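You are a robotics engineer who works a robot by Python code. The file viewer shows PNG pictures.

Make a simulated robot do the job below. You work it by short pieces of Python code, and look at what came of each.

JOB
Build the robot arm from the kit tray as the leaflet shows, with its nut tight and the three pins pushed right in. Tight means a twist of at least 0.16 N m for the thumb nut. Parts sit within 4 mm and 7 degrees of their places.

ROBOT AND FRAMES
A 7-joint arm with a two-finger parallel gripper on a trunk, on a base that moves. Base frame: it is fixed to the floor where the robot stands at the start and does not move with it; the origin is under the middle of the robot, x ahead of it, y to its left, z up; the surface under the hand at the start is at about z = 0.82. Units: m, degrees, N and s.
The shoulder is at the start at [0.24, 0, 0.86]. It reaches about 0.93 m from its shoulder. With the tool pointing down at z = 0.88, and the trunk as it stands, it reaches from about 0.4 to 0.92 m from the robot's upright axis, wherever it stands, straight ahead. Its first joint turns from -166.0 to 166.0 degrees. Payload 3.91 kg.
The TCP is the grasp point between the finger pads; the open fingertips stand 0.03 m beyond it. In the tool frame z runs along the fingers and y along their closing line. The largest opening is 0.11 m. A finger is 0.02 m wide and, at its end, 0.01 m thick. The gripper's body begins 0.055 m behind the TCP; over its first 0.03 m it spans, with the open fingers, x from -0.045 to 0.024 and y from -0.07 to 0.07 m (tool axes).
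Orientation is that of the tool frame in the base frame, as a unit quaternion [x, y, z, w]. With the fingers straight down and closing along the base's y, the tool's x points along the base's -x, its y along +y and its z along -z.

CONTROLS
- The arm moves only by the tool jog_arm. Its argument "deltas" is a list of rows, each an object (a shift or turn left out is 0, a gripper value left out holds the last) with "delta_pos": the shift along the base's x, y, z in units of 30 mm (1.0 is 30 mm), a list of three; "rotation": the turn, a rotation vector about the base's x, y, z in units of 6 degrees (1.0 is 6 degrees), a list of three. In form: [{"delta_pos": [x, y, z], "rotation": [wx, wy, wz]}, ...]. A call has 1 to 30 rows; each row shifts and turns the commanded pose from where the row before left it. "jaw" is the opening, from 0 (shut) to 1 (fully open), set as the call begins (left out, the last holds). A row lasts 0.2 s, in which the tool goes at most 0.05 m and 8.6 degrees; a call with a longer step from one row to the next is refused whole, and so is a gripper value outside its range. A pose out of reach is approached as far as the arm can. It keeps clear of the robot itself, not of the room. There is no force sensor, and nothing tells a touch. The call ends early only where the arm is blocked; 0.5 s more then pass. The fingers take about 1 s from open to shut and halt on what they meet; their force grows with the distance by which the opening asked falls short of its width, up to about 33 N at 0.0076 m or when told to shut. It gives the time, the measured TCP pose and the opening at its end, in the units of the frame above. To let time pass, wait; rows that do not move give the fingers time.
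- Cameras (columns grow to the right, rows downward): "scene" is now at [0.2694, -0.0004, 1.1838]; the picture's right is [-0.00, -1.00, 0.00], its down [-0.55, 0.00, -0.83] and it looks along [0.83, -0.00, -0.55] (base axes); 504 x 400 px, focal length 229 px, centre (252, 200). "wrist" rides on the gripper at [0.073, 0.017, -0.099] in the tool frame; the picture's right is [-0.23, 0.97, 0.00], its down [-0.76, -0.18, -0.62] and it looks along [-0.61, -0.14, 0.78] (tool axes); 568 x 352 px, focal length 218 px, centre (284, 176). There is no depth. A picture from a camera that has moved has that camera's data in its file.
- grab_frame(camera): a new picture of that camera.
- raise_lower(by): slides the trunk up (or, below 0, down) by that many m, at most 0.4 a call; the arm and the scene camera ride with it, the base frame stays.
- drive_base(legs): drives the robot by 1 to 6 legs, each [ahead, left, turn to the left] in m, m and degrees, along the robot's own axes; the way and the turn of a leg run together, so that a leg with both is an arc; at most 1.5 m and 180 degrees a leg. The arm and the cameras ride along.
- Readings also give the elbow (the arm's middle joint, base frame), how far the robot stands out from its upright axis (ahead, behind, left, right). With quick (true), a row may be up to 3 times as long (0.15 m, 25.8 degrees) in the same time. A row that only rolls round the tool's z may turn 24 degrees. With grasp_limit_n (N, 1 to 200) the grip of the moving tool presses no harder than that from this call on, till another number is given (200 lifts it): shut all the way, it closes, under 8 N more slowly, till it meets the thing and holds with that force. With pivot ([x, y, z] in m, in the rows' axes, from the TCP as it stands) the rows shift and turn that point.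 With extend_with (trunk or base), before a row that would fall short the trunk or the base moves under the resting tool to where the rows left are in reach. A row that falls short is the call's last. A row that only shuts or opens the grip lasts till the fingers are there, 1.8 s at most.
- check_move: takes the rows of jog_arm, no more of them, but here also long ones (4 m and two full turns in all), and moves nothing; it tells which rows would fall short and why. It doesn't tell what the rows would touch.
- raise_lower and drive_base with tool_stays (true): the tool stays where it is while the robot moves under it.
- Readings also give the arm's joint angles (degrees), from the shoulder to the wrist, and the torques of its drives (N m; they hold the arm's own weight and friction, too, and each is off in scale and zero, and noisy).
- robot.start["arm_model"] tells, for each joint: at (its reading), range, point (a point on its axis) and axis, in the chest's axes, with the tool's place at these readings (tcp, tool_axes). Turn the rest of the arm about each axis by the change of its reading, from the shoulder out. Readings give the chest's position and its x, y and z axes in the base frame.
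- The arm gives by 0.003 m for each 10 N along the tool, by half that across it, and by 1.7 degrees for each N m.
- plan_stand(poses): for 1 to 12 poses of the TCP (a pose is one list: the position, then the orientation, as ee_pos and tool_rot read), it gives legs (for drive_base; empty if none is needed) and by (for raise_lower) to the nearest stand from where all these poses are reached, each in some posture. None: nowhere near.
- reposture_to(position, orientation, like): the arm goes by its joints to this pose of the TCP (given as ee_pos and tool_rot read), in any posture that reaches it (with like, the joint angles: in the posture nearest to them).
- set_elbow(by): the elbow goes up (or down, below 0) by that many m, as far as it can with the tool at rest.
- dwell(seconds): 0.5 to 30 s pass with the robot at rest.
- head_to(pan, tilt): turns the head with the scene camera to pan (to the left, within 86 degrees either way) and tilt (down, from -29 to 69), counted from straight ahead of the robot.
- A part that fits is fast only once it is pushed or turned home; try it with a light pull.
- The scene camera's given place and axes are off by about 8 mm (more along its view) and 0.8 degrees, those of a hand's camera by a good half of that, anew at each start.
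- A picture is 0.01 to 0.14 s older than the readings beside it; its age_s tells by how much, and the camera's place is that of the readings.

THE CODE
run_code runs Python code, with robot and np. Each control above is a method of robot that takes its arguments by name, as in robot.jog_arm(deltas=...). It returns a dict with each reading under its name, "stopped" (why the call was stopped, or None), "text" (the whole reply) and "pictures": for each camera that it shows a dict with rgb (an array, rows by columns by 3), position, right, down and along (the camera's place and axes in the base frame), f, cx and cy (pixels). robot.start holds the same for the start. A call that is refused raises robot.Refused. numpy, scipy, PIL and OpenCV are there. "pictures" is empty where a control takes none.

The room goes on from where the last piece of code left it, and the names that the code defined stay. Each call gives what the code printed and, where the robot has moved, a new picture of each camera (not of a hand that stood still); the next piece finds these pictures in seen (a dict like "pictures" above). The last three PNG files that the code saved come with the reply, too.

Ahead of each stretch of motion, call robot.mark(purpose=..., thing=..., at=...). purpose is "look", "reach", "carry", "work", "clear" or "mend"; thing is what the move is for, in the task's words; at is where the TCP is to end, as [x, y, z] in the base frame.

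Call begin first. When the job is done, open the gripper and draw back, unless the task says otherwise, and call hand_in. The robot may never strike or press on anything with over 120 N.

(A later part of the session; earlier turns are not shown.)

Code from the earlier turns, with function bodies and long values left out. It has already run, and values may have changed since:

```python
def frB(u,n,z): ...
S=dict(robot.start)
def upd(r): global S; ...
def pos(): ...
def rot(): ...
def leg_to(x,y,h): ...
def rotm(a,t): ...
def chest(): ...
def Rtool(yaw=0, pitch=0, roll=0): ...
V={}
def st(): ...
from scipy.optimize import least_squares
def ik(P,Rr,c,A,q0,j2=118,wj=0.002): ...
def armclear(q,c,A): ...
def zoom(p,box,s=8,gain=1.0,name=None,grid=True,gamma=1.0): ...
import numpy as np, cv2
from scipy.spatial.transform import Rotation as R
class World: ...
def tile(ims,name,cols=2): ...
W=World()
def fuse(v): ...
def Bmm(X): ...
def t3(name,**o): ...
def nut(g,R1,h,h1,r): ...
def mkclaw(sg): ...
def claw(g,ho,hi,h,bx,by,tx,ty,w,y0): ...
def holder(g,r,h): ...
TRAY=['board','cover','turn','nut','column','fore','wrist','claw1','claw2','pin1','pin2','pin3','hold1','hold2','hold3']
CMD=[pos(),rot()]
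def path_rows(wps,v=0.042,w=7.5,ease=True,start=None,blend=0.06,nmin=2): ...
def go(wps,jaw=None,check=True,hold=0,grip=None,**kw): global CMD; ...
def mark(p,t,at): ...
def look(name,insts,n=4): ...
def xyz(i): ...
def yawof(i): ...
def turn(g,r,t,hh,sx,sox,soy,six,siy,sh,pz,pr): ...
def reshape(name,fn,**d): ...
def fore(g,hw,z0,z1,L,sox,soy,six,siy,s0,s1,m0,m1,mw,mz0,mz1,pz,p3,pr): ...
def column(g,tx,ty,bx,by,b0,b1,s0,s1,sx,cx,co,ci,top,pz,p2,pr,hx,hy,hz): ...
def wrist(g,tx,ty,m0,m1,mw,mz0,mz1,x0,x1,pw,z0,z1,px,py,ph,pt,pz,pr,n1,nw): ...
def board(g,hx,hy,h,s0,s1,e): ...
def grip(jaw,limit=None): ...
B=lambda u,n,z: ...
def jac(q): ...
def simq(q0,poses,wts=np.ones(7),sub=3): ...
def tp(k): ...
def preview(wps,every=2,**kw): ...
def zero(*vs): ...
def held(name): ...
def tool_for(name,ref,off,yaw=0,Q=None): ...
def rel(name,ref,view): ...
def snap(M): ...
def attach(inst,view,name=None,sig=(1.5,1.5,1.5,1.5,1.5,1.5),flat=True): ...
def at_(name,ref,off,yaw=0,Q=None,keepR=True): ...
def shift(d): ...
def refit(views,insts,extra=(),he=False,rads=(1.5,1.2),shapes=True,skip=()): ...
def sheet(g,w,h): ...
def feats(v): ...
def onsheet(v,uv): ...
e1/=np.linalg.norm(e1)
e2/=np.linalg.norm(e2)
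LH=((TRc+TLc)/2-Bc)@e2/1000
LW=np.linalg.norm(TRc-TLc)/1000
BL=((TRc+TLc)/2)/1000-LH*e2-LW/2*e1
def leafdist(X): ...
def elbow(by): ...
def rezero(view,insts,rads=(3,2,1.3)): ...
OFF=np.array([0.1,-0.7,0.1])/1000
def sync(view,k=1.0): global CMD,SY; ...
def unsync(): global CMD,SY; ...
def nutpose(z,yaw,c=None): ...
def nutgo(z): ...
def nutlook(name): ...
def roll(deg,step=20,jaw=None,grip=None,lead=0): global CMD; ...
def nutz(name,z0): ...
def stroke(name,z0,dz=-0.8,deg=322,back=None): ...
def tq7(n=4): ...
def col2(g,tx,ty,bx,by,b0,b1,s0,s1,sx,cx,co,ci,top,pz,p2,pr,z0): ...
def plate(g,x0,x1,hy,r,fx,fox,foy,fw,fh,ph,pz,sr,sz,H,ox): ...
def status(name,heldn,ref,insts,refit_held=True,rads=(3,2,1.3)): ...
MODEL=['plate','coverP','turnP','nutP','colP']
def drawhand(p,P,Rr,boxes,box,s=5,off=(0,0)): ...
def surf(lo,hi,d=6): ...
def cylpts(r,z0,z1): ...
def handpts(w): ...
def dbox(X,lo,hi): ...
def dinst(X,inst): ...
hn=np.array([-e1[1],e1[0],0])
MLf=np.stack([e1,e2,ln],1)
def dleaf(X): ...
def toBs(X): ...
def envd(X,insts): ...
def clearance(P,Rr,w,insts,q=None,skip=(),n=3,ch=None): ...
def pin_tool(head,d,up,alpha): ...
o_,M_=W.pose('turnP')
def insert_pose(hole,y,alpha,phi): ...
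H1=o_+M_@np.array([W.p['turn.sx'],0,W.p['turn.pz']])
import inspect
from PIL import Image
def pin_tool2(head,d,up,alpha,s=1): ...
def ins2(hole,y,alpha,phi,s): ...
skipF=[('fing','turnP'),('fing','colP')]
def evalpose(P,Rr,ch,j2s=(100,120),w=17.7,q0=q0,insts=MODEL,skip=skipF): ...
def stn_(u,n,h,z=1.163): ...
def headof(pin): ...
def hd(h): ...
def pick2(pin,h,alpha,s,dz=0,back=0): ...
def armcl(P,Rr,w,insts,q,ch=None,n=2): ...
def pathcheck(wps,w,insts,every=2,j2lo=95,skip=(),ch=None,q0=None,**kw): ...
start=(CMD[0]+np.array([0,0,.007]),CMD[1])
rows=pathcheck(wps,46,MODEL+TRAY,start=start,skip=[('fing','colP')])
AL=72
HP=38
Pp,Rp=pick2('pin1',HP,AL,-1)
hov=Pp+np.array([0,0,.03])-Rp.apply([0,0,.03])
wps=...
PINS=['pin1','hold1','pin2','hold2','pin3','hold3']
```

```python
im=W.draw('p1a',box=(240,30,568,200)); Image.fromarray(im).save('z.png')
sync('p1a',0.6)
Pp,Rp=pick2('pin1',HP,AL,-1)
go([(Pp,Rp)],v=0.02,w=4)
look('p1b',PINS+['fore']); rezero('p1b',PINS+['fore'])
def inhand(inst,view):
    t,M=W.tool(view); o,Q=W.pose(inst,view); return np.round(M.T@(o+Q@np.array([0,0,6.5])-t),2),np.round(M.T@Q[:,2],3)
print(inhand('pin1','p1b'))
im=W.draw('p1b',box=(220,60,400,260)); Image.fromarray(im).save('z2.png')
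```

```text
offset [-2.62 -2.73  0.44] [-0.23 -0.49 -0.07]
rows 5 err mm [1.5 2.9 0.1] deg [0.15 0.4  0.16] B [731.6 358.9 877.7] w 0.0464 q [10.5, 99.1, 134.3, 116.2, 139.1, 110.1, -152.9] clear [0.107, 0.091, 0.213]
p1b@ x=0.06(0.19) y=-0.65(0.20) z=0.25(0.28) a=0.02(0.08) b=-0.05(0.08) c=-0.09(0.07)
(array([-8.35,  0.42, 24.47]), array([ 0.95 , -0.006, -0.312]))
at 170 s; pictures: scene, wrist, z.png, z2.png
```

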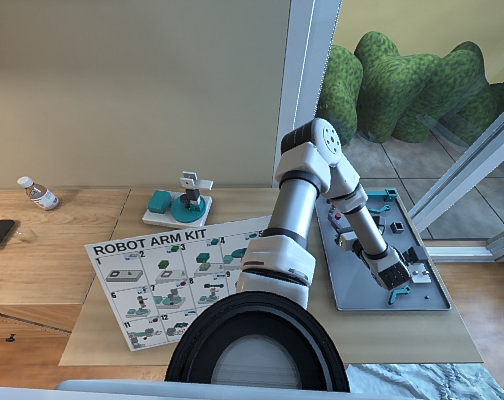

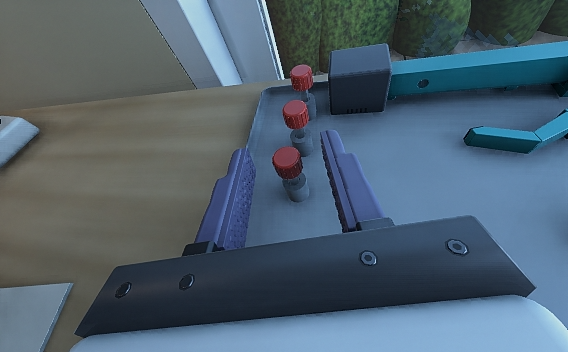

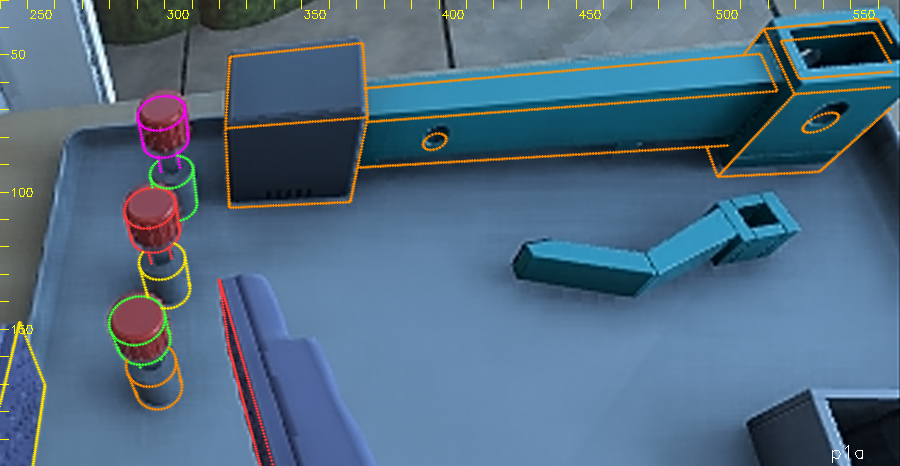

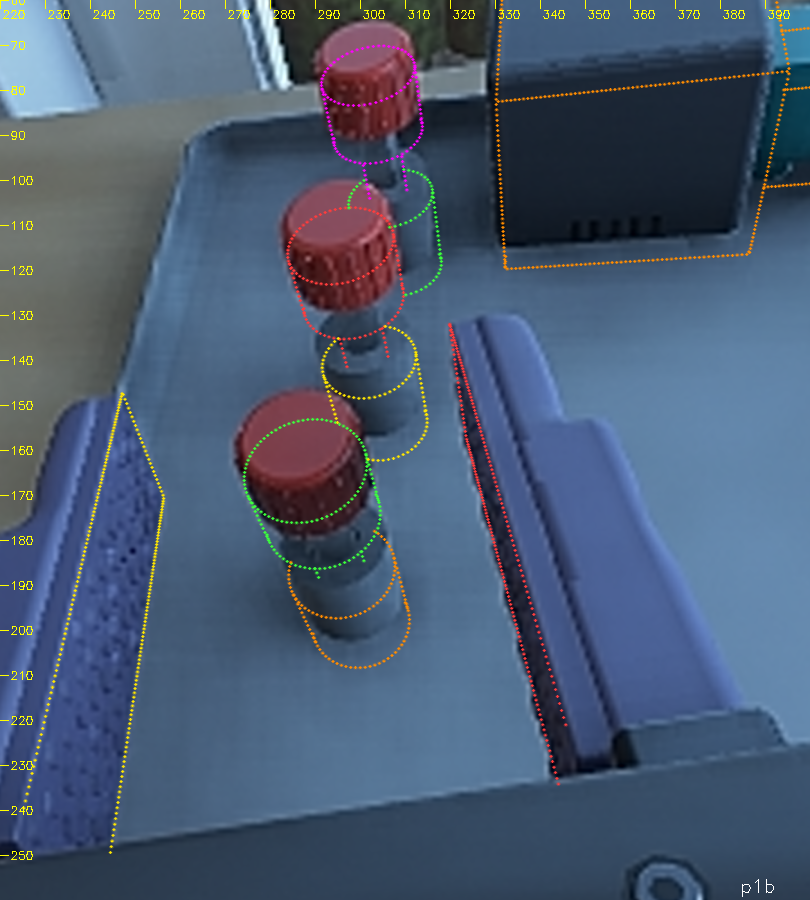

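```python
print({k:(W.p[k]) for k in W.p if k.startswith('p1b@')})
print([a for a in dir(W) if not a.startswith('_')])
for a in ('sig','prior','p0','pri'):
    if hasattr(W,a):
        D=getattr(W,a); print(a,{k:D[k] for k in D if k.startswith('p1b@') or k.startswith('he@')})
print({k:round(float(W.p[k]),3) for k in W.p if k.startswith('he@')})
```

```text
{'p1b@x': np.float64(0.06323334571499617), 'p1b@y': np.float64(-0.6503531040638402), 'p1b@z': np.float64(0.24864240139056193), 'p1b@a': np.float64(0.02434689975207626), 'p1b@b': np.float64(-0.04917378343753774), 'p1b@c': np.float64(-0.09321287732962888)}
['CR', 'CT', 'addview', 'cam', 'chain', 'draw', 'fit', 'geom', 'gripper', 'he', 'inst', 'last', 'measure', 'onplane', 'onz', 'p', 'par', 'place', 'pose', 'prior', 'project', 'ray', 'sample', 'sd', 'shape', 'shapes', 'show', 'tool', 'tri', 'uv', 'views']
prior {'he@x': (0.0, 4.0), 'he@y': (0.0, 4.0), 'he@z': (0.0, 4.0), 'he@a': (0.0, 0.5), 'he@b': (0.0, 0.5), 'he@c': (0.0, 0.5), 'he@f': (218.5, 0.05), 'p1b@x': (0.0, 0.5), 'p1b@y': (0.0, 0.5), 'p1b@z': (0.0, 0.5), 'p1b@a': (0.0, 0.1), 'p1b@b': (0.0, 0.1), 'p1b@c': (0.0, 0.1)}
{'he@x': 4.252, 'he@y': -1.148, 'he@z': 8.807, 'he@a': -0.373, 'he@b': -0.291, 'he@c': 0.127, 'he@f': 218.492}
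at 170 s; pictures: none, as the robot has not moved
```

```python
def loosen(v,t=4,r=1.0):
    for k in 'xyz': W.prior[v+'@'+k]=(0.0,t)
    for k in 'abc': W.prior[v+'@'+k]=(0.0,r)
def reset(v):
    for k in 'xyzabc': W.p[v+'@'+k]=0.0
for v in ('p1a','p1b'):
    W.views[v]['insts']=list(dict.fromkeys(list(W.views[v]['insts'])+['claw2']))
    loosen(v); reset(v)
# seed by points: centres of the head tops
def seed(v,pairs):
    def f(x):
        for k,a in zip('xyzabc',x): W.p[v+'@'+k]=a
        r=[np.ravel(W.project(v,np.array([X]))[0] if isinstance(W.project(v,np.array([X])),tuple) else W.project(v,np.array([X])))[:2]-np.array(uv) for X,uv in pairs]
        return np.r_[np.ravel(r)/0.5,x[:3]/3,x[3:]/0.7]
    s=least_squares(f,np.zeros(6)); f(s.x); print('seed',v,np.round(s.x,2),np.round(s.fun[:-6]*0.5,1))
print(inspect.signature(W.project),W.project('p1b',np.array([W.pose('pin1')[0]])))
```

```text
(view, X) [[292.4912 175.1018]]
at 170 s; pictures: none, as the robot has not moved
```

```python
top=lambda p:W.pose(p)[0]+np.array([0,0,12.9])
seed('p1a',[(top('pin1'),(290,144.8)),(top('pin2'),(294.8,103.6)),(top('pin3'),(299,68.7))])
seed('p1b',[(top('pin1'),(285.6,157.2)),(top('pin2'),(294,107.5)),(top('pin3'),(300.8,71))])
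for v in ('p1a','p1b'): rezero(v,PINS+['fore','claw2'],rads=(3,2,1.3))
ims=[W.draw(v,box=(240,30,568,220)) for v in ('p1a','p1b')]
tile(ims,'z.png',cols=1)
print(inhand('pin1','p1b'))
```

```text
seed p1a [-2.43 -1.35 -2.04 -0.13  0.21  0.15] [ 0.   0.1 -0.  -0.  -0.   0. ]
seed p1b [-2.15 -2.88 -3.47  0.03 -0.12  0.15] [ 0.  -0.1  0.1  0.4 -0.1 -0.3]
p1a@ x=-2.41(0.11) y=-1.98(0.27) z=-1.09(0.33) a=-0.08(0.06) b=0.29(0.08) c=0.17(0.06)
p1b@ x=-2.87(0.09) y=-3.55(0.16) z=-2.05(0.22) a=-0.11(0.05) b=0.02(0.07) c=-0.06(0.05)
(array([-4.82, -0.07, 27.65]), array([ 0.949, -0.004, -0.314]))
at 170 s; pictures: z.png
```

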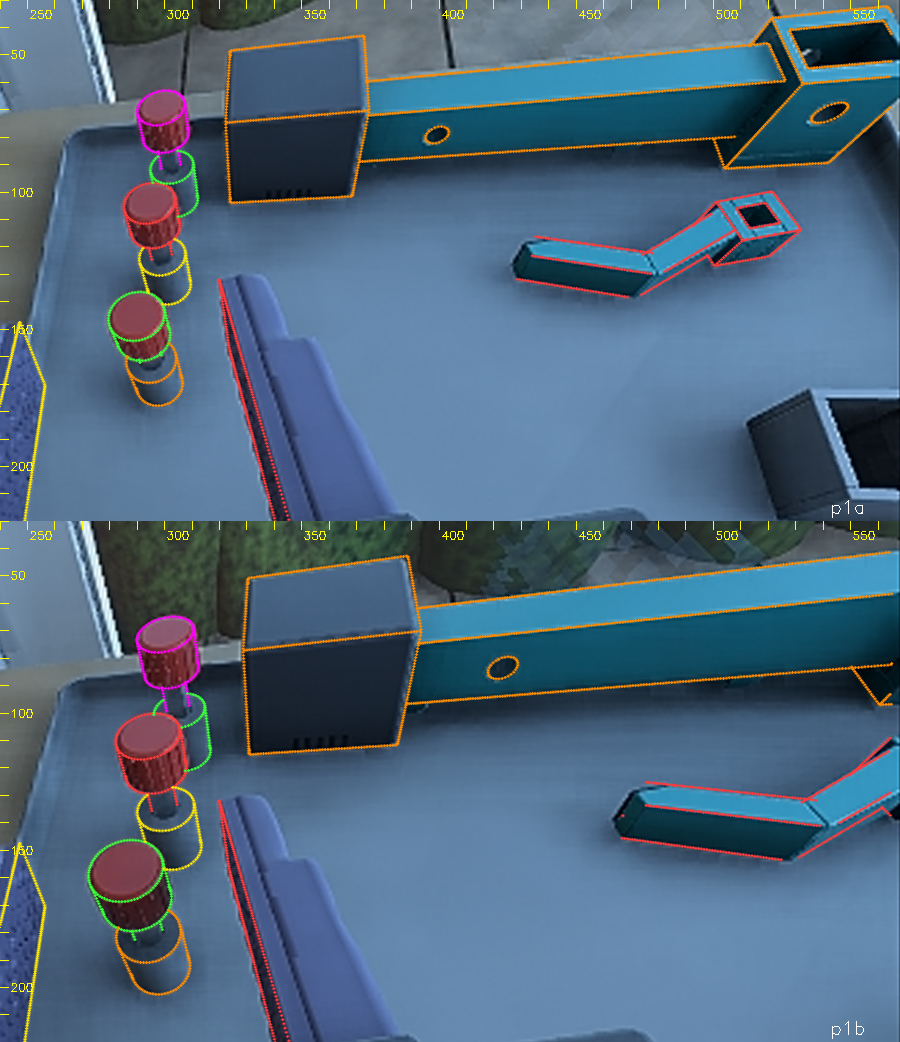

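```python
DL=3.7; ZW=np.array([0,0,1.])
_pos0,_fuse0,_path0=pos,fuse,path_rows
def pos(): return _pos0()-DL/1000*(rot().apply(ZW)+ZW)
def fuse(v):
    t,M=_fuse0(v); return t-DL*(M[:,2]+ZW),M
def path_rows(wps,**kw):
    rows,poses=_path0(wps,**kw)
    for r_,a,b in zip(rows,poses[:-1],poses[1:]):
        r_['delta_pos']=[float(x) for x in np.array(r_['delta_pos'])+DL/30*(b[1].apply(ZW)-a[1].apply(ZW))]
    return rows,poses
CMD=[CMD[0]-DL/1000*(CMD[1].apply(ZW)+ZW),CMD[1]]
sync('p1b',1.0)
XH=7.0
Pp,Rp=pick2('pin1',HP,AL,-1)
print((Pp-CMD[0])*1000,(Rp*CMD[1].inv()).as_rotvec(degrees=True))
go([(Pp,Rp)],nmin=1,jaw=0.0,hold=4)
look('p1c',PINS+['fore','claw2']); loosen('p1c',2,0.3); rezero('p1c',PINS[1:]+['fore','claw2'])
print(inhand('pin1','p1c'))
im=W.draw('p1c',box=(220,60,400,260)); Image.fromarray(im).save('z2.png')
```

```text
offset [ 0.5  -0.54  1.59] [0.01 0.39 0.07]
[0.8677 0.8783 1.7405] [-0.0126 -0.3944 -0.0698]
rows 5 err mm [-0.1  1.  -0.7] deg [ 0.45 -0.11  0.38] B [732.6 356.8 877.4] w 0.0166 q [10.6, 99.1, 134.5, 116.0, 139.3, 110.5, -152.9] clear [0.106, 0.092, 0.213]
p1c@ x=1.14(0.11) y=0.72(0.25) z=0.69(0.23) a=-0.10(0.07) b=0.12(0.07) c=-0.13(0.08)
(array([-6.47,  0.03, 26.83]), array([ 0.952, -0.005, -0.305]))
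at 171 s; pictures: scene, wrist, z2.png
```

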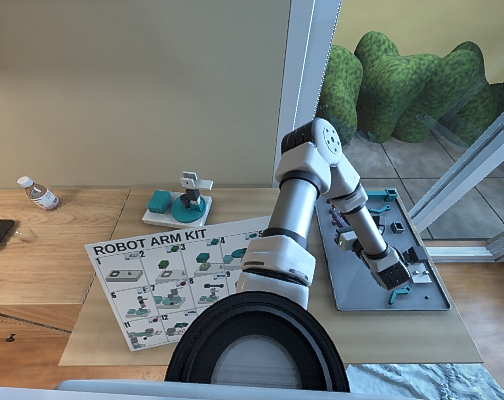

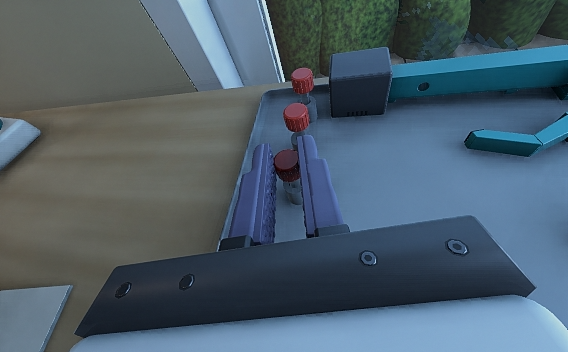

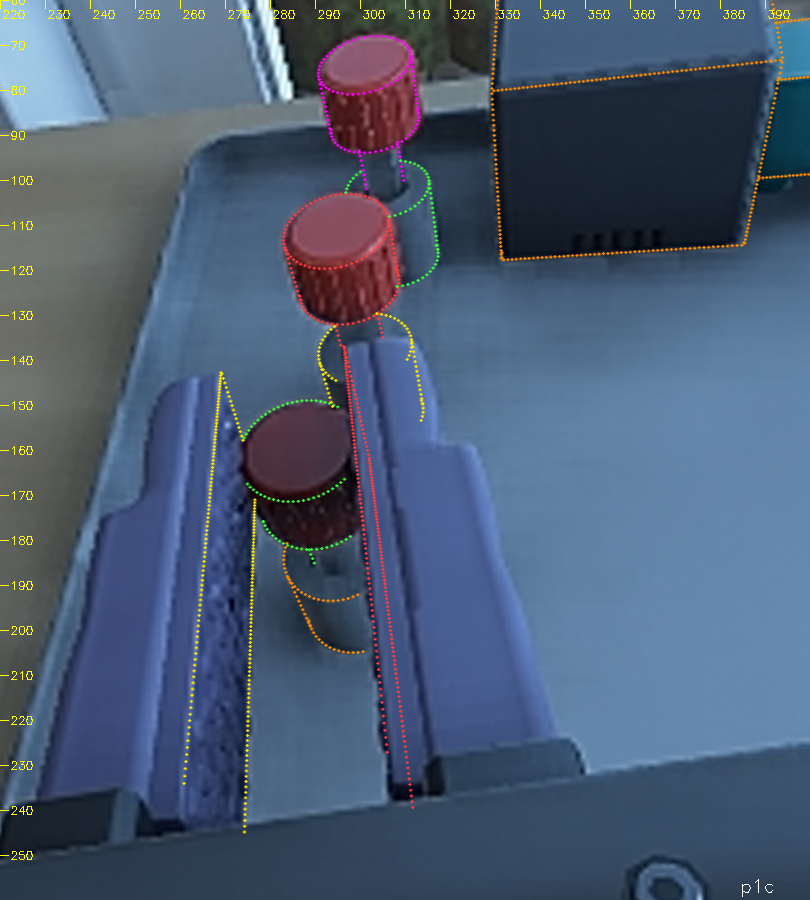

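```python
attach('pin1','p1c',flat=False,sig=(0.6,0.3,0.6,0.3,1.0,0.3)); TRAY.remove('pin1')
print(held('pin1H'))
# tool pose for a held pin: head underside at distance y from the mid-plane of the hole, hand rolled by phi
def pin_at(hn,hole,y,phi,Mm=None,off=(0,0)):
    Mm=M_ if Mm is None else Mm
    th,Mh=held(hn); d=-Mh[:,2]; u=np.array([0,0,-1.]); u=u-d*(u@d); u/=np.linalg.norm(u); A_=np.stack([d,u,np.cross(d,u)],1)
    D=Mm[:,1]; U=Mm@np.array([np.sin(np.radians(phi)),0,np.cos(np.radians(phi))]); Mt=np.stack([D,U,np.cross(D,U)],1)@A_.T
    return (hole+Mm@np.array([off[0],y,off[1]])-Mt@th)/1000,R.from_matrix(Mt)
STN=(300,-268,45); ch=stn_(*STN)
for phi in (-32,-37,-42):
  for y in (-57,-15):
    P,Rr=pin_at('pin1H',H1,y,phi); print(phi,y,clearance(P,Rr,17,MODEL,skip=skipF,n=3),[np.round(ik(P,Rr,*ch,[-50,100,115,120,60,35,160],j2=j2)[0]).astype(int).tolist() for j2 in (95,105)])
w1=[(CMD[0]+[0,0,.045],CMD[1]),(B(728,390,990),Rtool(200,-42)),(B(690,395,1075),Rtool(130,-8)),(B(600,392,1105),Rtool(50,0))]
rows=pathcheck(w1,17,MODEL+TRAY,w=8,blend=0.05); print(len(rows),robot.check_move(deltas=rows[:30])['text'])
```

```text
(array([-12.656 ,   0.0565,  28.8141]), array([[ 0.2427,  0.185 ,  0.9523],
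       [ 0.6176, -0.7865, -0.0046],
       [ 0.7481,  0.5893, -0.3052]]))
-32 -57 [(13, 'fing', 'plate'), (20, 'cam', 'leaf'), (35, 'fing', 'table')] [[-56, 95, 110, 131, 87, 37, 137], [-52, 105, 116, 131, 80, 26, 140]]
-32 -15 [(9, 'fing', 'plate'), (10, 'fing', 'nutP'), (15, 'body', 'colP')] [[-50, 95, 109, 124, 82, 37, 140], [-46, 105, 116, 124, 73, 26, 144]]
-37 -57 [(12, 'fing', 'plate'), (24, 'cam', 'leaf'), (35, 'fing', 'table')] [[-57, 95, 112, 129, 78, 33, 146], [-52, 105, 118, 129, 66, 22, 153]]
-37 -15 [(9, 'fing', 'plate'), (11, 'fing', 'nutP'), (15, 'body', 'colP')] [[-51, 95, 111, 122, 73, 33, 149], [-47, 105, 118, 122, 58, 23, 158]]
-42 -57 [(11, 'fing', 'plate'), (27, 'cam', 'leaf'), (34, 'fing', 'table')] [[-58, 95, 114, 127, 67, 30, 157], [-53, 105, 120, 127, 48, 20, 171]]
-42 -15 [(8, 'fing', 'plate'), (11, 'fing', 'nutP'), (15, 'body', 'colP')] [[-52, 95, 113, 120, 62, 30, 159], [-47, 105, 120, 120, 41, 22, 175]]
Traceback (most recent call last):
  File "code97", line 14, in <module>
    rows=pathcheck(w1,17,MODEL+TRAY,w=8,blend=0.05); print(len(rows),robot.check_move(deltas=rows[:30])['text'])
TypeError: pathcheck() got multiple values for argument 'w'
at 171 s; pictures: none, as the robot has not moved
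```

```python
def pathcheck(wps,wd,insts,every=2,j2lo=95,skip=(),ch=None,q0=None,**kw):
    rows,poses=path_rows(wps,**kw); ch=ch or chest()
    q=np.array(S['joint angles'] if q0 is None else q0,float); Q=simq(q,poses) if q0 is None else None; ql=q.copy()
    for i in range(len(rows)):
        P,Rr=poses[i+1]; ql,e=ik(P,Rr,*ch,ql,j2=j2lo)
        if i%every and i<len(rows)-1: continue
        c=clearance(P,Rr,wd,insts,q=ql,skip=skip,n=2,ch=ch)
        a='' if Q is None else f"{np.round(Q[i]).astype(int).tolist()} {armcl(P,Rr,wd,insts,Q[i],n=1)[0][0]}"
        print(i,np.round(Bmm(P*1000)).astype(int).tolist(),a,'| low',np.round(ql).astype(int).tolist(),round(e,1),c)
    return rows
w1=[(CMD[0]+[0,0,.045],CMD[1]),(B(728,385,990),Rtool(195,-42)),(B(690,392,1075),Rtool(120,-8)),(B(620,392,1105),Rtool(45,0))]
rows=pathcheck(w1,17,MODEL+TRAY,w=7.8,blend=0.05); print(len(rows),robot.check_move(deltas=rows[:30])['text'])
print(S['robot x, y, heading'],frB(.300,-.268,0),leg_to(*frB(.300,-.268,0)[:2],45))
```

```text
0 [734, 356, 901] [9, 102, 132, 118, 138, 110, -152] 53 | low [5, 96, 128, 118, 144, 115, -147] 0.0 [(31, 'fing', 'pin2'), (31, 'forearm', 'leaf')]
2 [732, 365, 943] [1, 111, 126, 126, 135, 98, -143] 65 | low [-8, 95, 115, 126, 148, 110, -129] 0.0 [(11, 'forearm', 'leaf'), (48, 'upper', 'leaf')]
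4 [730, 377, 970] [-10, 118, 118, 129, 130, 79, -129] 78 | low [-19, 95, 104, 129, 142, 97, -112] 0.0 [(20, 'forearm', 'leaf'), (52, 'upper', 'leaf')]
6 [726, 385, 994] [-20, 123, 111, 128, 120, 62, -111] 95 | low [-26, 95, 95, 128, 130, 86, -94] 0.0 [(44, 'forearm', 'leaf'), (56, 'upper', 'leaf')]
8 [719, 387, 1010] [-27, 124, 106, 127, 110, 54, -86] 107 | low [-31, 95, 90, 127, 120, 80, -74] 0.0 [(58, 'upper', 'leaf'), (65, 'forearm', 'leaf')]
10 [712, 388, 1026] [-32, 124, 102, 124, 96, 50, -59] 126 | low [-34, 95, 86, 124, 109, 78, -53] 0.0 [(60, 'upper', 'leaf'), (88, 'forearm', 'leaf')]
12 [705, 389, 1042] [-35, 122, 98, 119, 81, 53, -31] 149 | low [-34, 95, 82, 119, 97, 80, -32] 0.0 [(62, 'upper', 'leaf'), (101, 'forearm', 'leaf')]
14 [697, 391, 1058] [-35, 119, 94, 113, 70, 62, -8] 132 | low [-33, 95, 79, 114, 88, 85, -13] 0.0 [(63, 'upper', 'leaf'), (101, 'body', 'wall')]
16 [689, 392, 1073] [-33, 116, 92, 108, 64, 72, 10] 109 | low [-31, 95, 77, 108, 81, 92, 3] 0.0 [(64, 'upper', 'leaf'), (96, 'body', 'wall')]
18 [676, 392, 1081] [-34, 115, 90, 106, 64, 77, 26] 102 | low [-31, 95, 76, 107, 80, 96, 19] 0.0 [(64, 'upper', 'leaf'), (92, 'body', 'wall')]
20 [662, 392, 1087] [-35, 114, 88, 106, 65, 81, 42] 100 | low [-32, 95, 75, 107, 79, 98, 35] 0.0 [(65, 'upper', 'leaf'), (90, 'body', 'wall')]
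22 [648, 392, 1093] [-37, 112, 86, 107, 66, 84, 57] 99 | low [-33, 95, 74, 107, 79, 101, 51] 0.0 [(65, 'upper', 'leaf'), (92, 'body', 'wall')]
24 [634, 392, 1099] [-38, 111, 84, 107, 67, 88, 73] 100 | low [-34, 95, 73, 108, 79, 103, 67] 0.0 [(66, 'upper', 'leaf'), (99, 'body', 'wall')]
26 [622, 392, 1104] [-39, 111, 83, 108, 68, 90, 85] 102 | low [-35, 95, 72, 108, 79, 105, 80] 0.0 [(66, 'upper', 'leaf'), (101, 'side', 'wall')]
27 [620, 392, 1105] [-39, 111, 82, 108, 68, 91, 87] 103 | low [-35, 95, 72, 108, 79, 106, 82] 0.0 [(66, 'upper', 'leaf'), (101, 'side', 'wall')]
28 every row is in reach
[0.4175, -0.5082, 22.1] [ 0.3596 -0.3854  0.    ] [0.01974134349138473, 0.13529461479652277, 22.9]
at 171 s; pictures: scene, wrist
```

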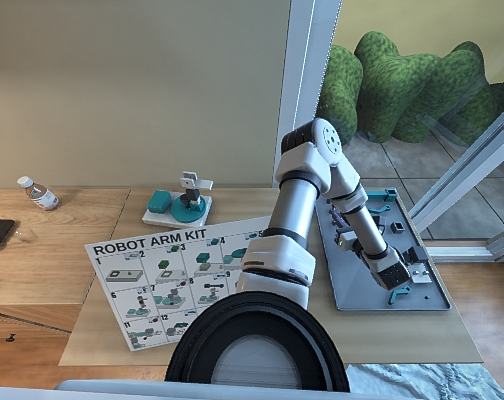

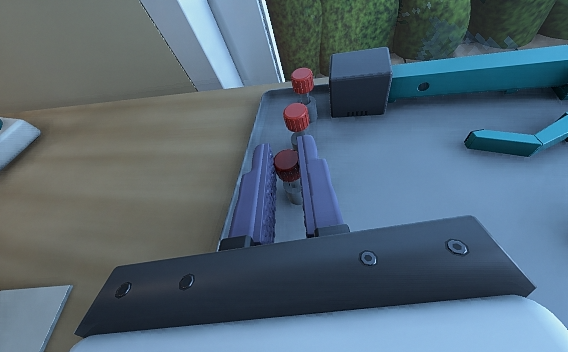

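```python
Pi,Ri=pin_at('pin1H',H1,-57,-36)
mark('carry','pin 1',Pi)
go([shift((0,0,30))],v=0.015)
look('p1d',['pin1H']+PINS[1:]+['fore','claw2']); loosen('p1d',2,0.3); rezero('p1d',PINS[1:]+['fore','claw2'])
im=W.draw('p1d',box=(240,100,350,260)); im2=W.draw('p1d',box=(240,100,350,260),over=False); tile([im,im2],'z2.png')
```

```text
rows 4 err mm [ 0.  -1.9 -1.1] deg [ 0.37 -0.23  0.14] B [735.3 355.7 907. ] w 0.0166 q [9.1, 102.6, 131.7, 119.0, 137.5, 111.1, -151.4] clear [0.124, 0.101, 0.212]
p1d@ x=0.87(0.15) y=0.83(0.32) z=0.55(0.27) a=0.02(0.08) b=0.02(0.08) c=0.04(0.07)
at 172 s; pictures: scene, wrist, z2.png
```

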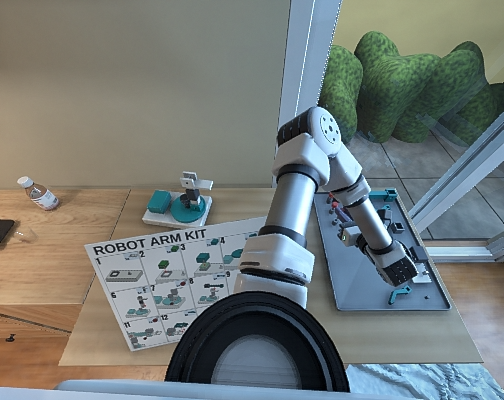

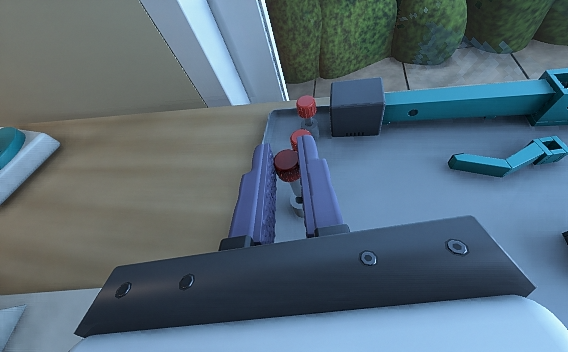

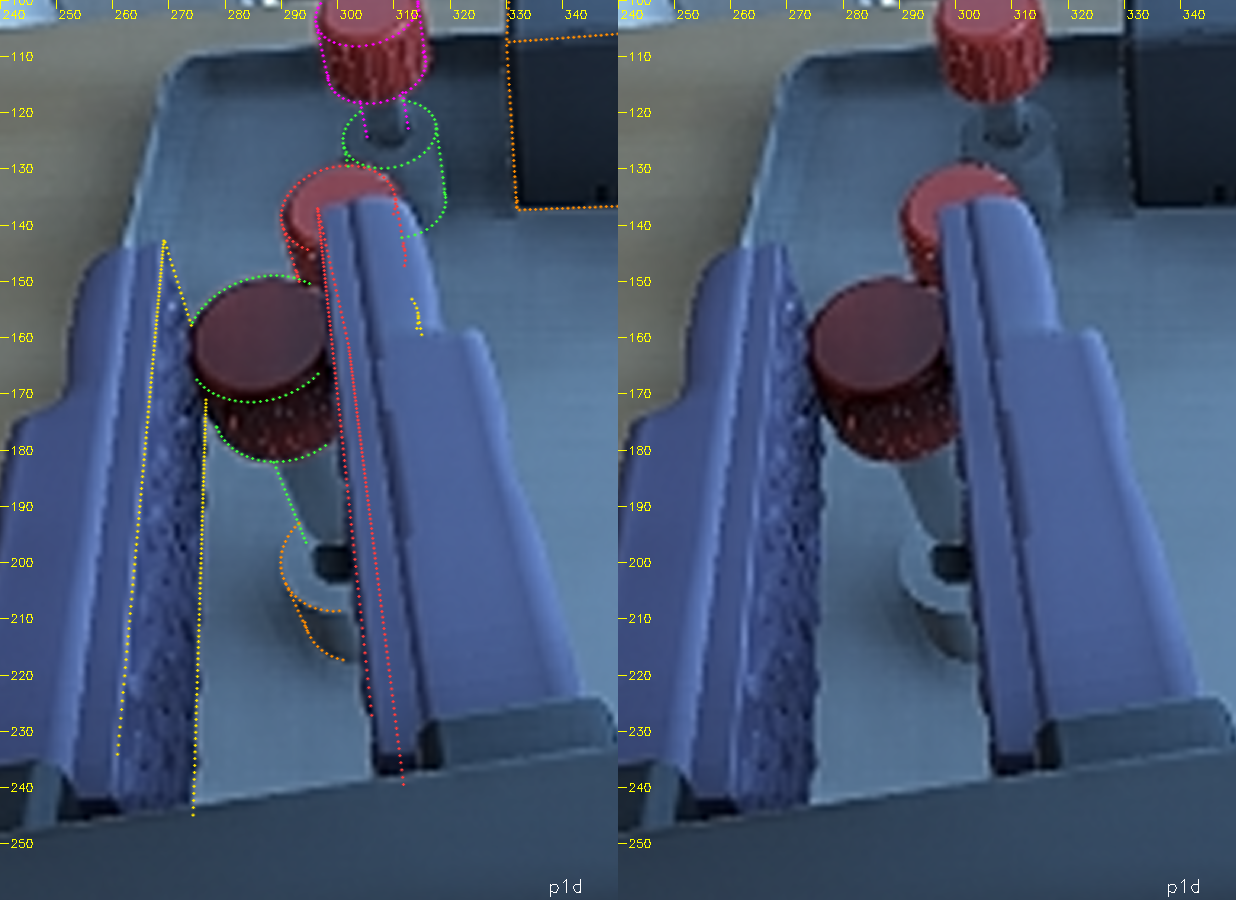

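```python
unsync()
w1=[(B(752,385,1000),Rtool(205,-42)),(B(700,392,1075),Rtool(125,-8)),(B(630,392,1105),Rtool(45,0))]
go(w1,w=7.8,blend=0.05)
p_before=pos().copy(); b_before=list(S['robot x, y, heading']); R_before=rot()
leg=leg_to(*frB(.300,-.268,0)[:2],45)
# where will the hand be?
th=np.radians(leg[2]); Rz=rotm(ZW,th); tgt=np.r_[frB(.300,-.268,0)[:2],0]; ph=tgt+Rz@(p_before-np.r_[b_before[:2],0]); print('hand after',np.round(Bmm(ph*1000)))
if min(armclear(S['joint angles'],*chest()))>0.1:
    r=upd(robot.drive_base(legs=[leg])); print(r['text'])
    st()
```

```text
rows 28 err mm [-0.9  0.3  1. ] deg [-0.13  0.32 -0.23] B [ 629.3  391.3 1106. ] w 0.0166 q [-36.0, 102.2, 76.2, 107.4, 73.8, 99.2, 83.0] clear [0.136, 0.179, 0.197]
hand after [ 222.  414. 1106.]
clock: 179.9
ee_pos: [0.9452, -0.0295, 1.1066]
tool_rot: [-0.555, 0.832, -0.001, -0.001]
width: 0.0166
joint angles: [-36.0, 102.2, 76.2, 107.4, 73.8, 99.1, 82.9]
joint torques: [-0.42, 14.65, -9.44, -1.32, -0.01, 0.12, 0.13]
elbow: [0.6218, 0.1169, 1.2433]
trunk travel left (down, up): [-0.675, 0.008]
robot x, y, heading: [0.3607, -0.3893, 44.6]
stands out: [0.72, 0.34, 0.34, 0.34]
chest position: [0.458, -0.293, 1.1598]
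chest axes: [[0.7126, 0.7016, -0.0001], [-0.7016, 0.7126, -0.0001], [0.0, 0.0002, 1.0]]
head pan, tilt: [2.9, 52.0]
pos [ 0.9452 -0.0295  1.1066] B [0.2262 0.4133 1.1066] q [-36.0, 102.2, 76.2, 107.4, 73.8, 99.1, 82.9] w 0.0166 elbow [0.6218, 0.1169, 1.2433] tq [-0.42, 14.65, -9.44, -1.32, -0.01, 0.12, 0.13] t 179.9
at 180 s; pictures: scene, wrist
```

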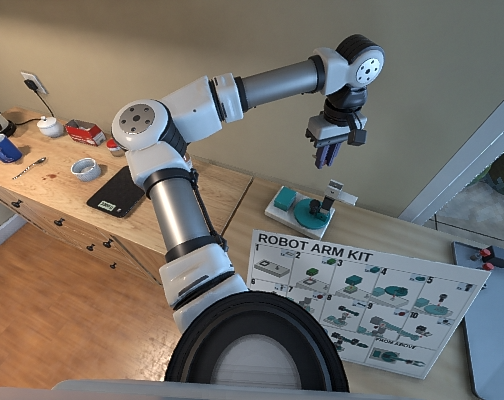

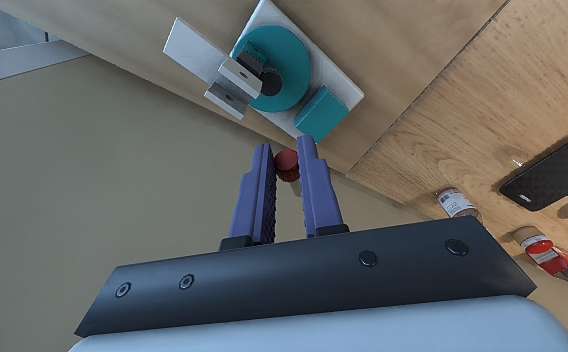

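```python
CMD=[pos(),rot()]; SY=OFF.copy()
look('p1e',MODEL+['pin1H']); loosen('p1e',5,0.7); rezero('p1e',MODEL,rads=(5,3,2,1.3))
im=W.draw('p1e',box=(150,0,380,210)); Image.fromarray(im).save('z.png')
Ph,Rh=pin_at('pin1H',H1,-60,-36,off=(-6,10))
w2=[(B(235,365,1020),R.from_rotvec((Rh*CMD[1].inv()).as_rotvec()*0.6)*CMD[1]),(Ph+np.array([0,0,.035]),Rh),(Ph,Rh)]
rows=pathcheck(w2,17,MODEL,every=1); print(len(rows),robot.check_move(deltas=rows[:30])['text'])
```

```text
p1e@ x=0.22(0.19) y=-0.86(0.18) z=-0.47(0.21) a=0.19(0.05) b=0.01(0.05) c=-0.11(0.06)
0 [227, 408, 1097] [-38, 100, 76, 110, 75, 97, 85] 95 | low [-36, 95, 72, 110, 79, 102, 84] 0.0 [(53, 'fing', 'colP'), (83, 'body', 'wall')]
1 [229, 399, 1080] [-41, 97, 75, 115, 78, 93, 89] 114 | low [-40, 95, 74, 115, 79, 95, 89] 0.0 [(37, 'fing', 'colP'), (98, 'body', 'wall')]
2 [231, 389, 1064] [-44, 93, 75, 120, 81, 89, 94] 121 | low [-45, 95, 76, 119, 79, 87, 94] 0.0 [(23, 'fing', 'colP'), (99, 'cam', 'leaf')]
3 [232, 380, 1047] [-47, 89, 76, 123, 83, 86, 99] 118 | low [-49, 95, 79, 123, 80, 79, 100] 0.0 [(10, 'fing', 'colP'), (77, 'cam', 'leaf')]
4 [234, 371, 1029] [-51, 84, 77, 127, 86, 82, 105] 99 | low [-53, 95, 83, 126, 80, 72, 107] 0.0 [(14, 'fing', 'colP'), (61, 'cam', 'leaf')]
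5 [236, 363, 1009] [-54, 80, 79, 129, 88, 79, 113] 79 | low [-56, 95, 87, 129, 80, 64, 114] 0.0 [(22, 'fing', 'colP'), (51, 'cam', 'leaf')]
6 [238, 356, 987] [-58, 75, 82, 130, 90, 76, 121] 62 | low [-59, 95, 92, 130, 79, 56, 123] 0.0 [(31, 'fing', 'colP'), (43, 'cam', 'leaf')]
7 [240, 349, 964] [-61, 70, 86, 131, 91, 73, 131] 49 | low [-60, 95, 97, 131, 78, 48, 133] 0.0 [(36, 'cam', 'leaf'), (37, 'fing', 'colP')]
8 [241, 343, 939] [-65, 66, 90, 130, 91, 70, 140] 45 | low [-61, 95, 103, 130, 75, 41, 144] 0.0 [(32, 'cam', 'leaf'), (44, 'fing', 'colP')]
9 [241, 342, 916] [-66, 64, 93, 130, 93, 69, 143] 48 | low [-60, 95, 107, 129, 76, 38, 147] 0.0 [(22, 'fing', 'turnP'), (29, 'cam', 'leaf')]
10 [241, 342, 906] [-67, 63, 95, 129, 94, 68, 144] 50 | low [-60, 95, 109, 129, 76, 36, 147] 0.0 [(13, 'fing', 'turnP'), (22, 'fing', 'plate')]
11 every row is in reach
at 180 s; pictures: scene, wrist, z.png
```

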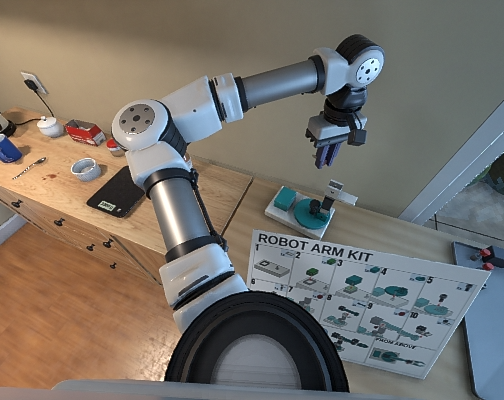

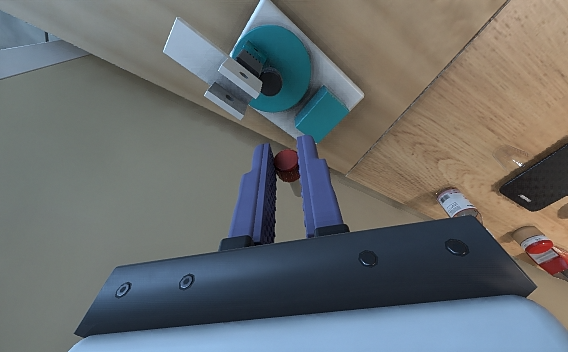

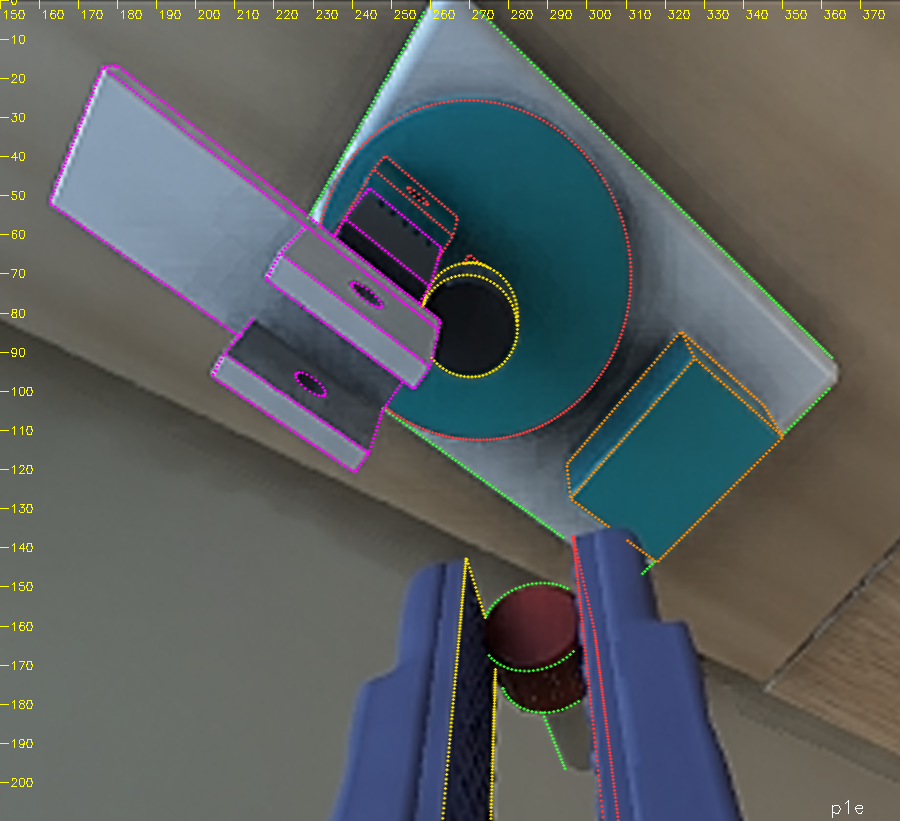

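```python
def leafpt(a,h,z):
    p=BL*1000+a*e1+h*hn; return np.array([p[0],p[1],z])
topH=LH*1000*e2@hn; topZ=BL[2]*1000+LH*1000*e2[2]
print(LW,LH,topH,topZ,e1,hn)
cands=[]
for v in W.views:
    if v not in V: continue
    X=np.array([leafpt(80,192,820),leafpt(80,(192+topH)/2,(820+topZ)/2),leafpt(80,topH,topZ)])
    uv=W.project(v,X); c,Rc=W.cam(v)[:2]
    dep=(X-c)@Rc[:,2]
    ins=[(0<u<568 and 0<w_<230 and d>0) for (u,w_),d in zip(uv,dep)]
    if sum(ins)>=2: cands.append(v); print(v,np.round(Bmm(c)),np.round(uv).tolist())
```

```text
0.41336412108662773 0.29709524991336017 146.0387194154576 1083.5545120000356 [ 0.5757 -0.8176  0.    ] [0.8176 0.5757 0.    ]
L1 [403. -70. 913.] [[373.0, 99.0], [377.0, 188.0], [382.0, 286.0]]
L2 [391. -22. 995.] [[387.0, 21.0], [394.0, 124.0], [402.0, 241.0]]
L3 [ 385.   19. 1075.] [[409.0, -86.0], [420.0, 33.0], [432.0, 170.0]]
K3 [ 199.  446. 1160.] [[150.0, 80.0], [77.0, 129.0], [-104.0, 248.0]]
K4 [ 198.  447. 1137.] [[142.0, 85.0], [58.0, 140.0], [-166.0, 289.0]]
K5 [ 199.  447. 1126.] [[137.0, 87.0], [47.0, 146.0], [-206.0, 313.0]]
K6 [ 199.  447. 1103.] [[128.0, 93.0], [24.0, 161.0], [-310.0, 379.0]]
K7 [ 200.  447. 1103.] [[128.0, 93.0], [24.0, 160.0], [-311.0, 378.0]]
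at 180 s; pictures: none, as the robot has not moved
```

```python
ims=[]
for v in ('K3','K7'):
    s=4; box=(0,20,290,290); im=zoom(V[v],box,s=s,gamma=0.7)
    for a in (80,336):
        for zt in (topZ,):
            X=np.array([leafpt(a,192+(topH-192)*t,820+(zt-820)*t) for t in np.linspace(0,1,41)])
            for u,w_ in W.project(v,X): cv2.circle(im,(int((u-box[0]+.5)*s),int((w_-box[1]+.5)*s)),2,(255,0,0),-1)
    ims.append(im)
Image.fromarray(ims[0]).save('z.png')
```

```text
at 180 s; pictures: z.png
```

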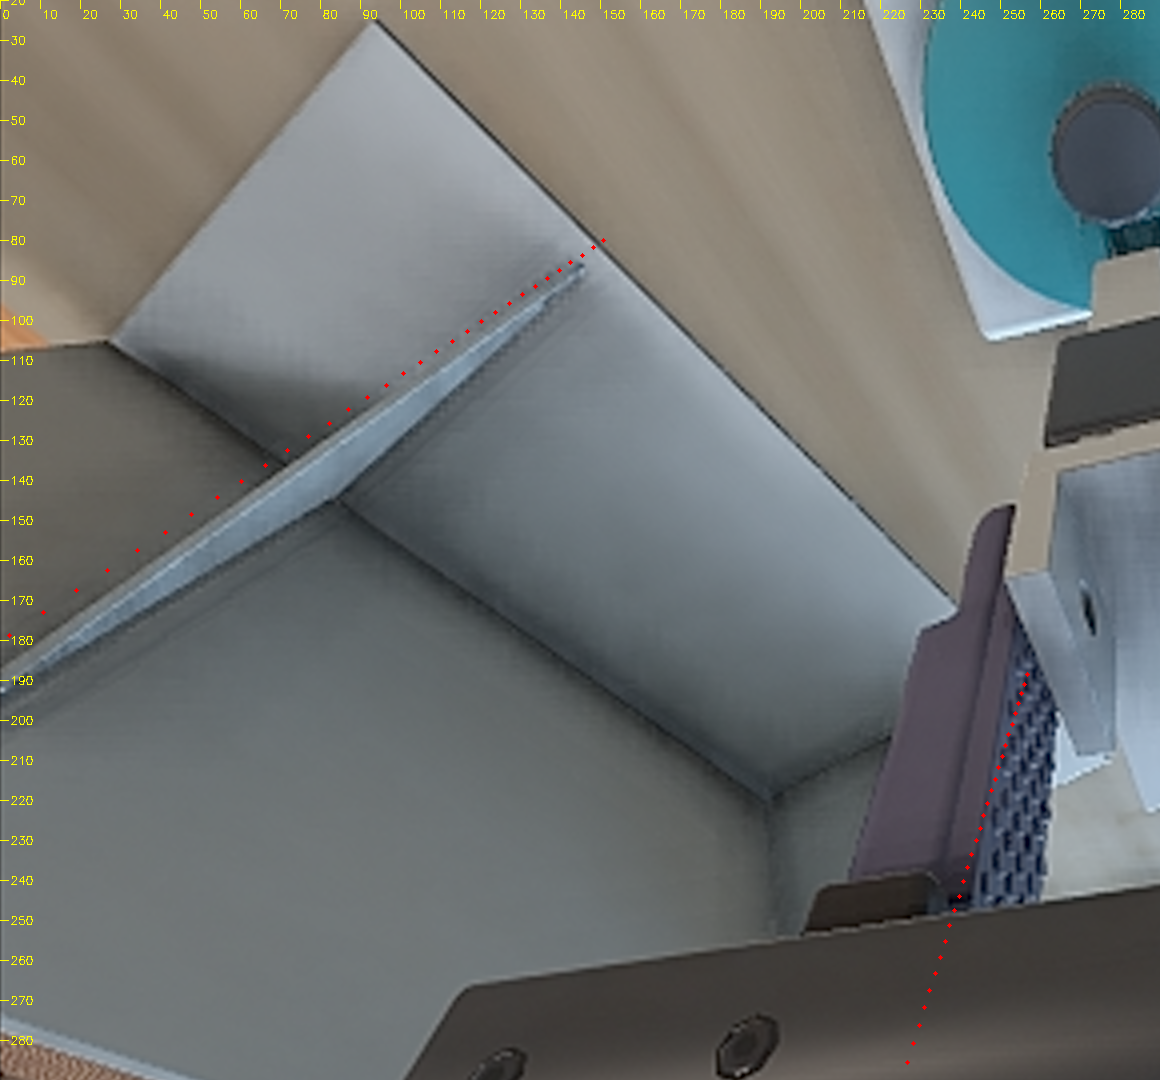

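```python
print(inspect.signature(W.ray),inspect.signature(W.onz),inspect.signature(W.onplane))
ahz=lambda X:np.round([(X-BL*1000)@e1,(X-BL*1000)@hn,X[2]],1)
for uv in ((146,87),(84,145),(28,105.5),(93,25),(192,220)):
    print(uv,ahz(np.ravel(W.onz('K3',uv,819))))
a0=ahz(np.ravel(W.onz('K3',(146,87),819)))[0]
def on_a(v,uv,a):
    c,d=W.ray(v,uv); c=np.ravel(c); d=np.ravel(d); t=(a-(c-BL*1000)@e1)/(d@e1); return c+t*d
for uv in ((146,86),(72,139),(0,188),(0,193),(-8,195)):
    print(uv,[ahz(on_a('K3',uv,a)).tolist() for a in (a0-3,a0)])
```

```text
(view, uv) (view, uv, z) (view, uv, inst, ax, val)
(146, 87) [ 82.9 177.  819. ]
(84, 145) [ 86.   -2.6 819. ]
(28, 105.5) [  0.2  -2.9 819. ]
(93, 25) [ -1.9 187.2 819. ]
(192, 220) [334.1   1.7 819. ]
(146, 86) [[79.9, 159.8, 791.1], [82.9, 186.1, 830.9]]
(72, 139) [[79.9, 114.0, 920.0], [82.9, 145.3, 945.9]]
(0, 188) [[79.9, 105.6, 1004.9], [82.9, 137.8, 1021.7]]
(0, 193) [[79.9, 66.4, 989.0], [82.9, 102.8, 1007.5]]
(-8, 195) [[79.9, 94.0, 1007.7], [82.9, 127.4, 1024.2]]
at 180 s; pictures: none, as the robot has not moved
```

```python
def dleaf(X):
    Y=(X-BL*1000)@MLf; d=dbox(Y,np.array([0,-5,-4.]),np.array([LW*1000,LH*1000,0]))
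    a=(X-BL*1000)@e1; h=(X-BL*1000)@hn; z=X[:,2]; top=np.array([120.,1032.])
    bk=np.array([188.,820]); t=top-bk; nb=np.array([t[1],-t[0]])/np.linalg.norm(t)
    q=np.c_[np.maximum(78-a,a-338),(h-bk[0])*nb[0]+(z-bk[1])*nb[1],Y[:,2],z-top[1]]
    return np.minimum(d,np.linalg.norm(np.maximum(q,0),axis=1)+np.minimum(q.max(1),0))
_handpts0=handpts; HELD=[None]
def handpts(w):
    D=_handpts0(w)
    if HELD[0]:
        th,Mh=held(HELD[0]); D['pin']=th+np.array([[4*np.cos(a),4*np.sin(a),-z] for a in np.arange(6)*np.pi/3 for z in np.linspace(0,36,7)])@Mh.T
    return D
HELD[0]='pin1H'
for phi in (0,-8,-14):
  for y in (-57,-40,-26,-15.3):
    P,Rr=pin_at('pin1H',H1,y,phi); Qs=[ik(P,Rr,*chest(),[-50,100,115,120,60,35,160],j2=j2)[0] for j2 in (75,95,105)]
    print(phi,y,clearance(P,Rr,17,MODEL,skip=[('pin','turnP'),('pin','colP'),('fing','plate'),('pin','plate'),('pin','nutP')],n=3),np.round(Qs[1]).astype(int).tolist(),[armcl(P,Rr,17,MODEL,q,n=1)[0][0] for q in Qs])
```

```text
0 -57 [(11, 'fing', 'turnP'), (30, 'cam', 'leaf'), (36, 'side', 'colP')] [-43, 95, 104, 136, 114, 70, 110] [2, 28, 36]
0 -40 [(6, 'fing', 'turnP'), (20, 'side', 'colP'), (32, 'fing', 'colP')] [-41, 95, 104, 133, 113, 69, 111] [13, 39, 50]
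0 -26 [(5, 'fing', 'turnP'), (8, 'side', 'colP'), (18, 'fing', 'colP')] [-39, 95, 104, 131, 112, 69, 113] [21, 47, 60]
0 -15.3 [(-1, 'side', 'colP'), (0, 'fing', 'turnP'), (7, 'fing', 'colP')] [-38, 95, 104, 129, 111, 69, 113] [27, 53, 67]
-8 -57 [(9, 'fing', 'turnP'), (33, 'cam', 'leaf'), (36, 'side', 'colP')] [-47, 95, 104, 136, 110, 61, 115] [7, 27, 40]
-8 -40 [(4, 'fing', 'turnP'), (19, 'side', 'colP'), (32, 'fing', 'colP')] [-45, 95, 104, 133, 109, 61, 116] [17, 39, 51]
-8 -26 [(3, 'fing', 'turnP'), (8, 'side', 'colP'), (18, 'fing', 'colP')] [-44, 95, 104, 130, 108, 60, 117] [26, 47, 61]
-8 -15.3 [(-2, 'side', 'colP'), (0, 'fing', 'turnP'), (7, 'fing', 'colP')] [-43, 95, 104, 128, 107, 60, 118] [32, 53, 67]
-14 -57 [(8, 'fing', 'turnP'), (35, 'cam', 'leaf'), (36, 'side', 'colP')] [-51, 95, 105, 135, 106, 55, 119] [13, 29, 40]
-14 -40 [(3, 'fing', 'turnP'), (19, 'side', 'colP'), (32, 'fing', 'colP')] [-48, 95, 105, 132, 104, 54, 120] [23, 40, 51]
-14 -26 [(1, 'fing', 'turnP'), (7, 'side', 'colP'), (18, 'fing', 'colP')] [-47, 95, 105, 129, 103, 54, 121] [31, 49, 60]
-14 -15.3 [(-2, 'side', 'colP'), (0, 'fing', 'turnP'), (7, 'fing', 'colP')] [-45, 95, 105, 127, 102, 54, 122] [38, 55, 67]
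at 180 s; pictures: none, as the robot has not moved
```

```python
PHI=-5
Pm,Rm_=pin_at('pin1H',H1,-72,PHI,off=(-8,105))
w2=[(B(240,345,1065),R.from_rotvec((Rm_*CMD[1].inv()).as_rotvec()*0.6)*CMD[1]),(Pm,Rm_)]
rows=pathcheck(w2,17,MODEL,every=1,j2lo=75); print(len(rows),robot.check_move(deltas=rows[:30])['text'])
```

```text
0 [228, 405, 1101] [-37, 102, 76, 110, 75, 98, 85] 97 | low [-31, 86, 64, 110, 86, 115, 82] 0.0 [(56, 'fing', 'colP'), (67, 'pin', 'colP')]
1 [231, 390, 1092] [-39, 100, 75, 116, 77, 96, 89] 121 | low [-33, 83, 63, 116, 89, 115, 87] 0.0 [(48, 'fing', 'colP'), (57, 'pin', 'colP')]
2 [234, 374, 1083] [-41, 99, 75, 121, 80, 95, 93] 125 | low [-34, 80, 63, 121, 91, 115, 92] 0.0 [(42, 'fing', 'colP'), (48, 'pin', 'colP')]
3 [237, 360, 1073] [-43, 97, 74, 126, 82, 93, 98] 127 | low [-35, 77, 62, 126, 93, 115, 97] 0.0 [(38, 'pin', 'colP'), (41, 'fing', 'colP')]
4 [240, 348, 1060] [-45, 95, 75, 130, 85, 91, 102] 123 | low [-38, 75, 64, 130, 95, 113, 103] 0.0 [(25, 'pin', 'colP'), (42, 'fing', 'colP')]
5 [243, 339, 1043] [-47, 93, 77, 134, 89, 89, 108] 106 | low [-41, 75, 68, 134, 97, 108, 109] 0.0 [(15, 'pin', 'colP'), (36, 'cam', 'leaf')]
6 [246, 334, 1023] [-49, 91, 79, 137, 94, 86, 114] 86 | low [-45, 75, 72, 137, 100, 102, 116] 0.0 [(17, 'pin', 'colP'), (20, 'cam', 'leaf')]
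7 [248, 330, 1010] [-50, 89, 81, 139, 97, 84, 118] 72 | low [-47, 75, 75, 138, 102, 98, 120] 0.0 [(13, 'cam', 'leaf'), (20, 'pin', 'colP')]
8 [249, 329, 1005] [-50, 89, 82, 139, 98, 83, 119] 67 | low [-48, 75, 76, 139, 103, 97, 122] 0.0 [(11, 'cam', 'leaf'), (21, 'pin', 'colP')]
9 every row is in reach
at 180 s; pictures: scene, wrist
```

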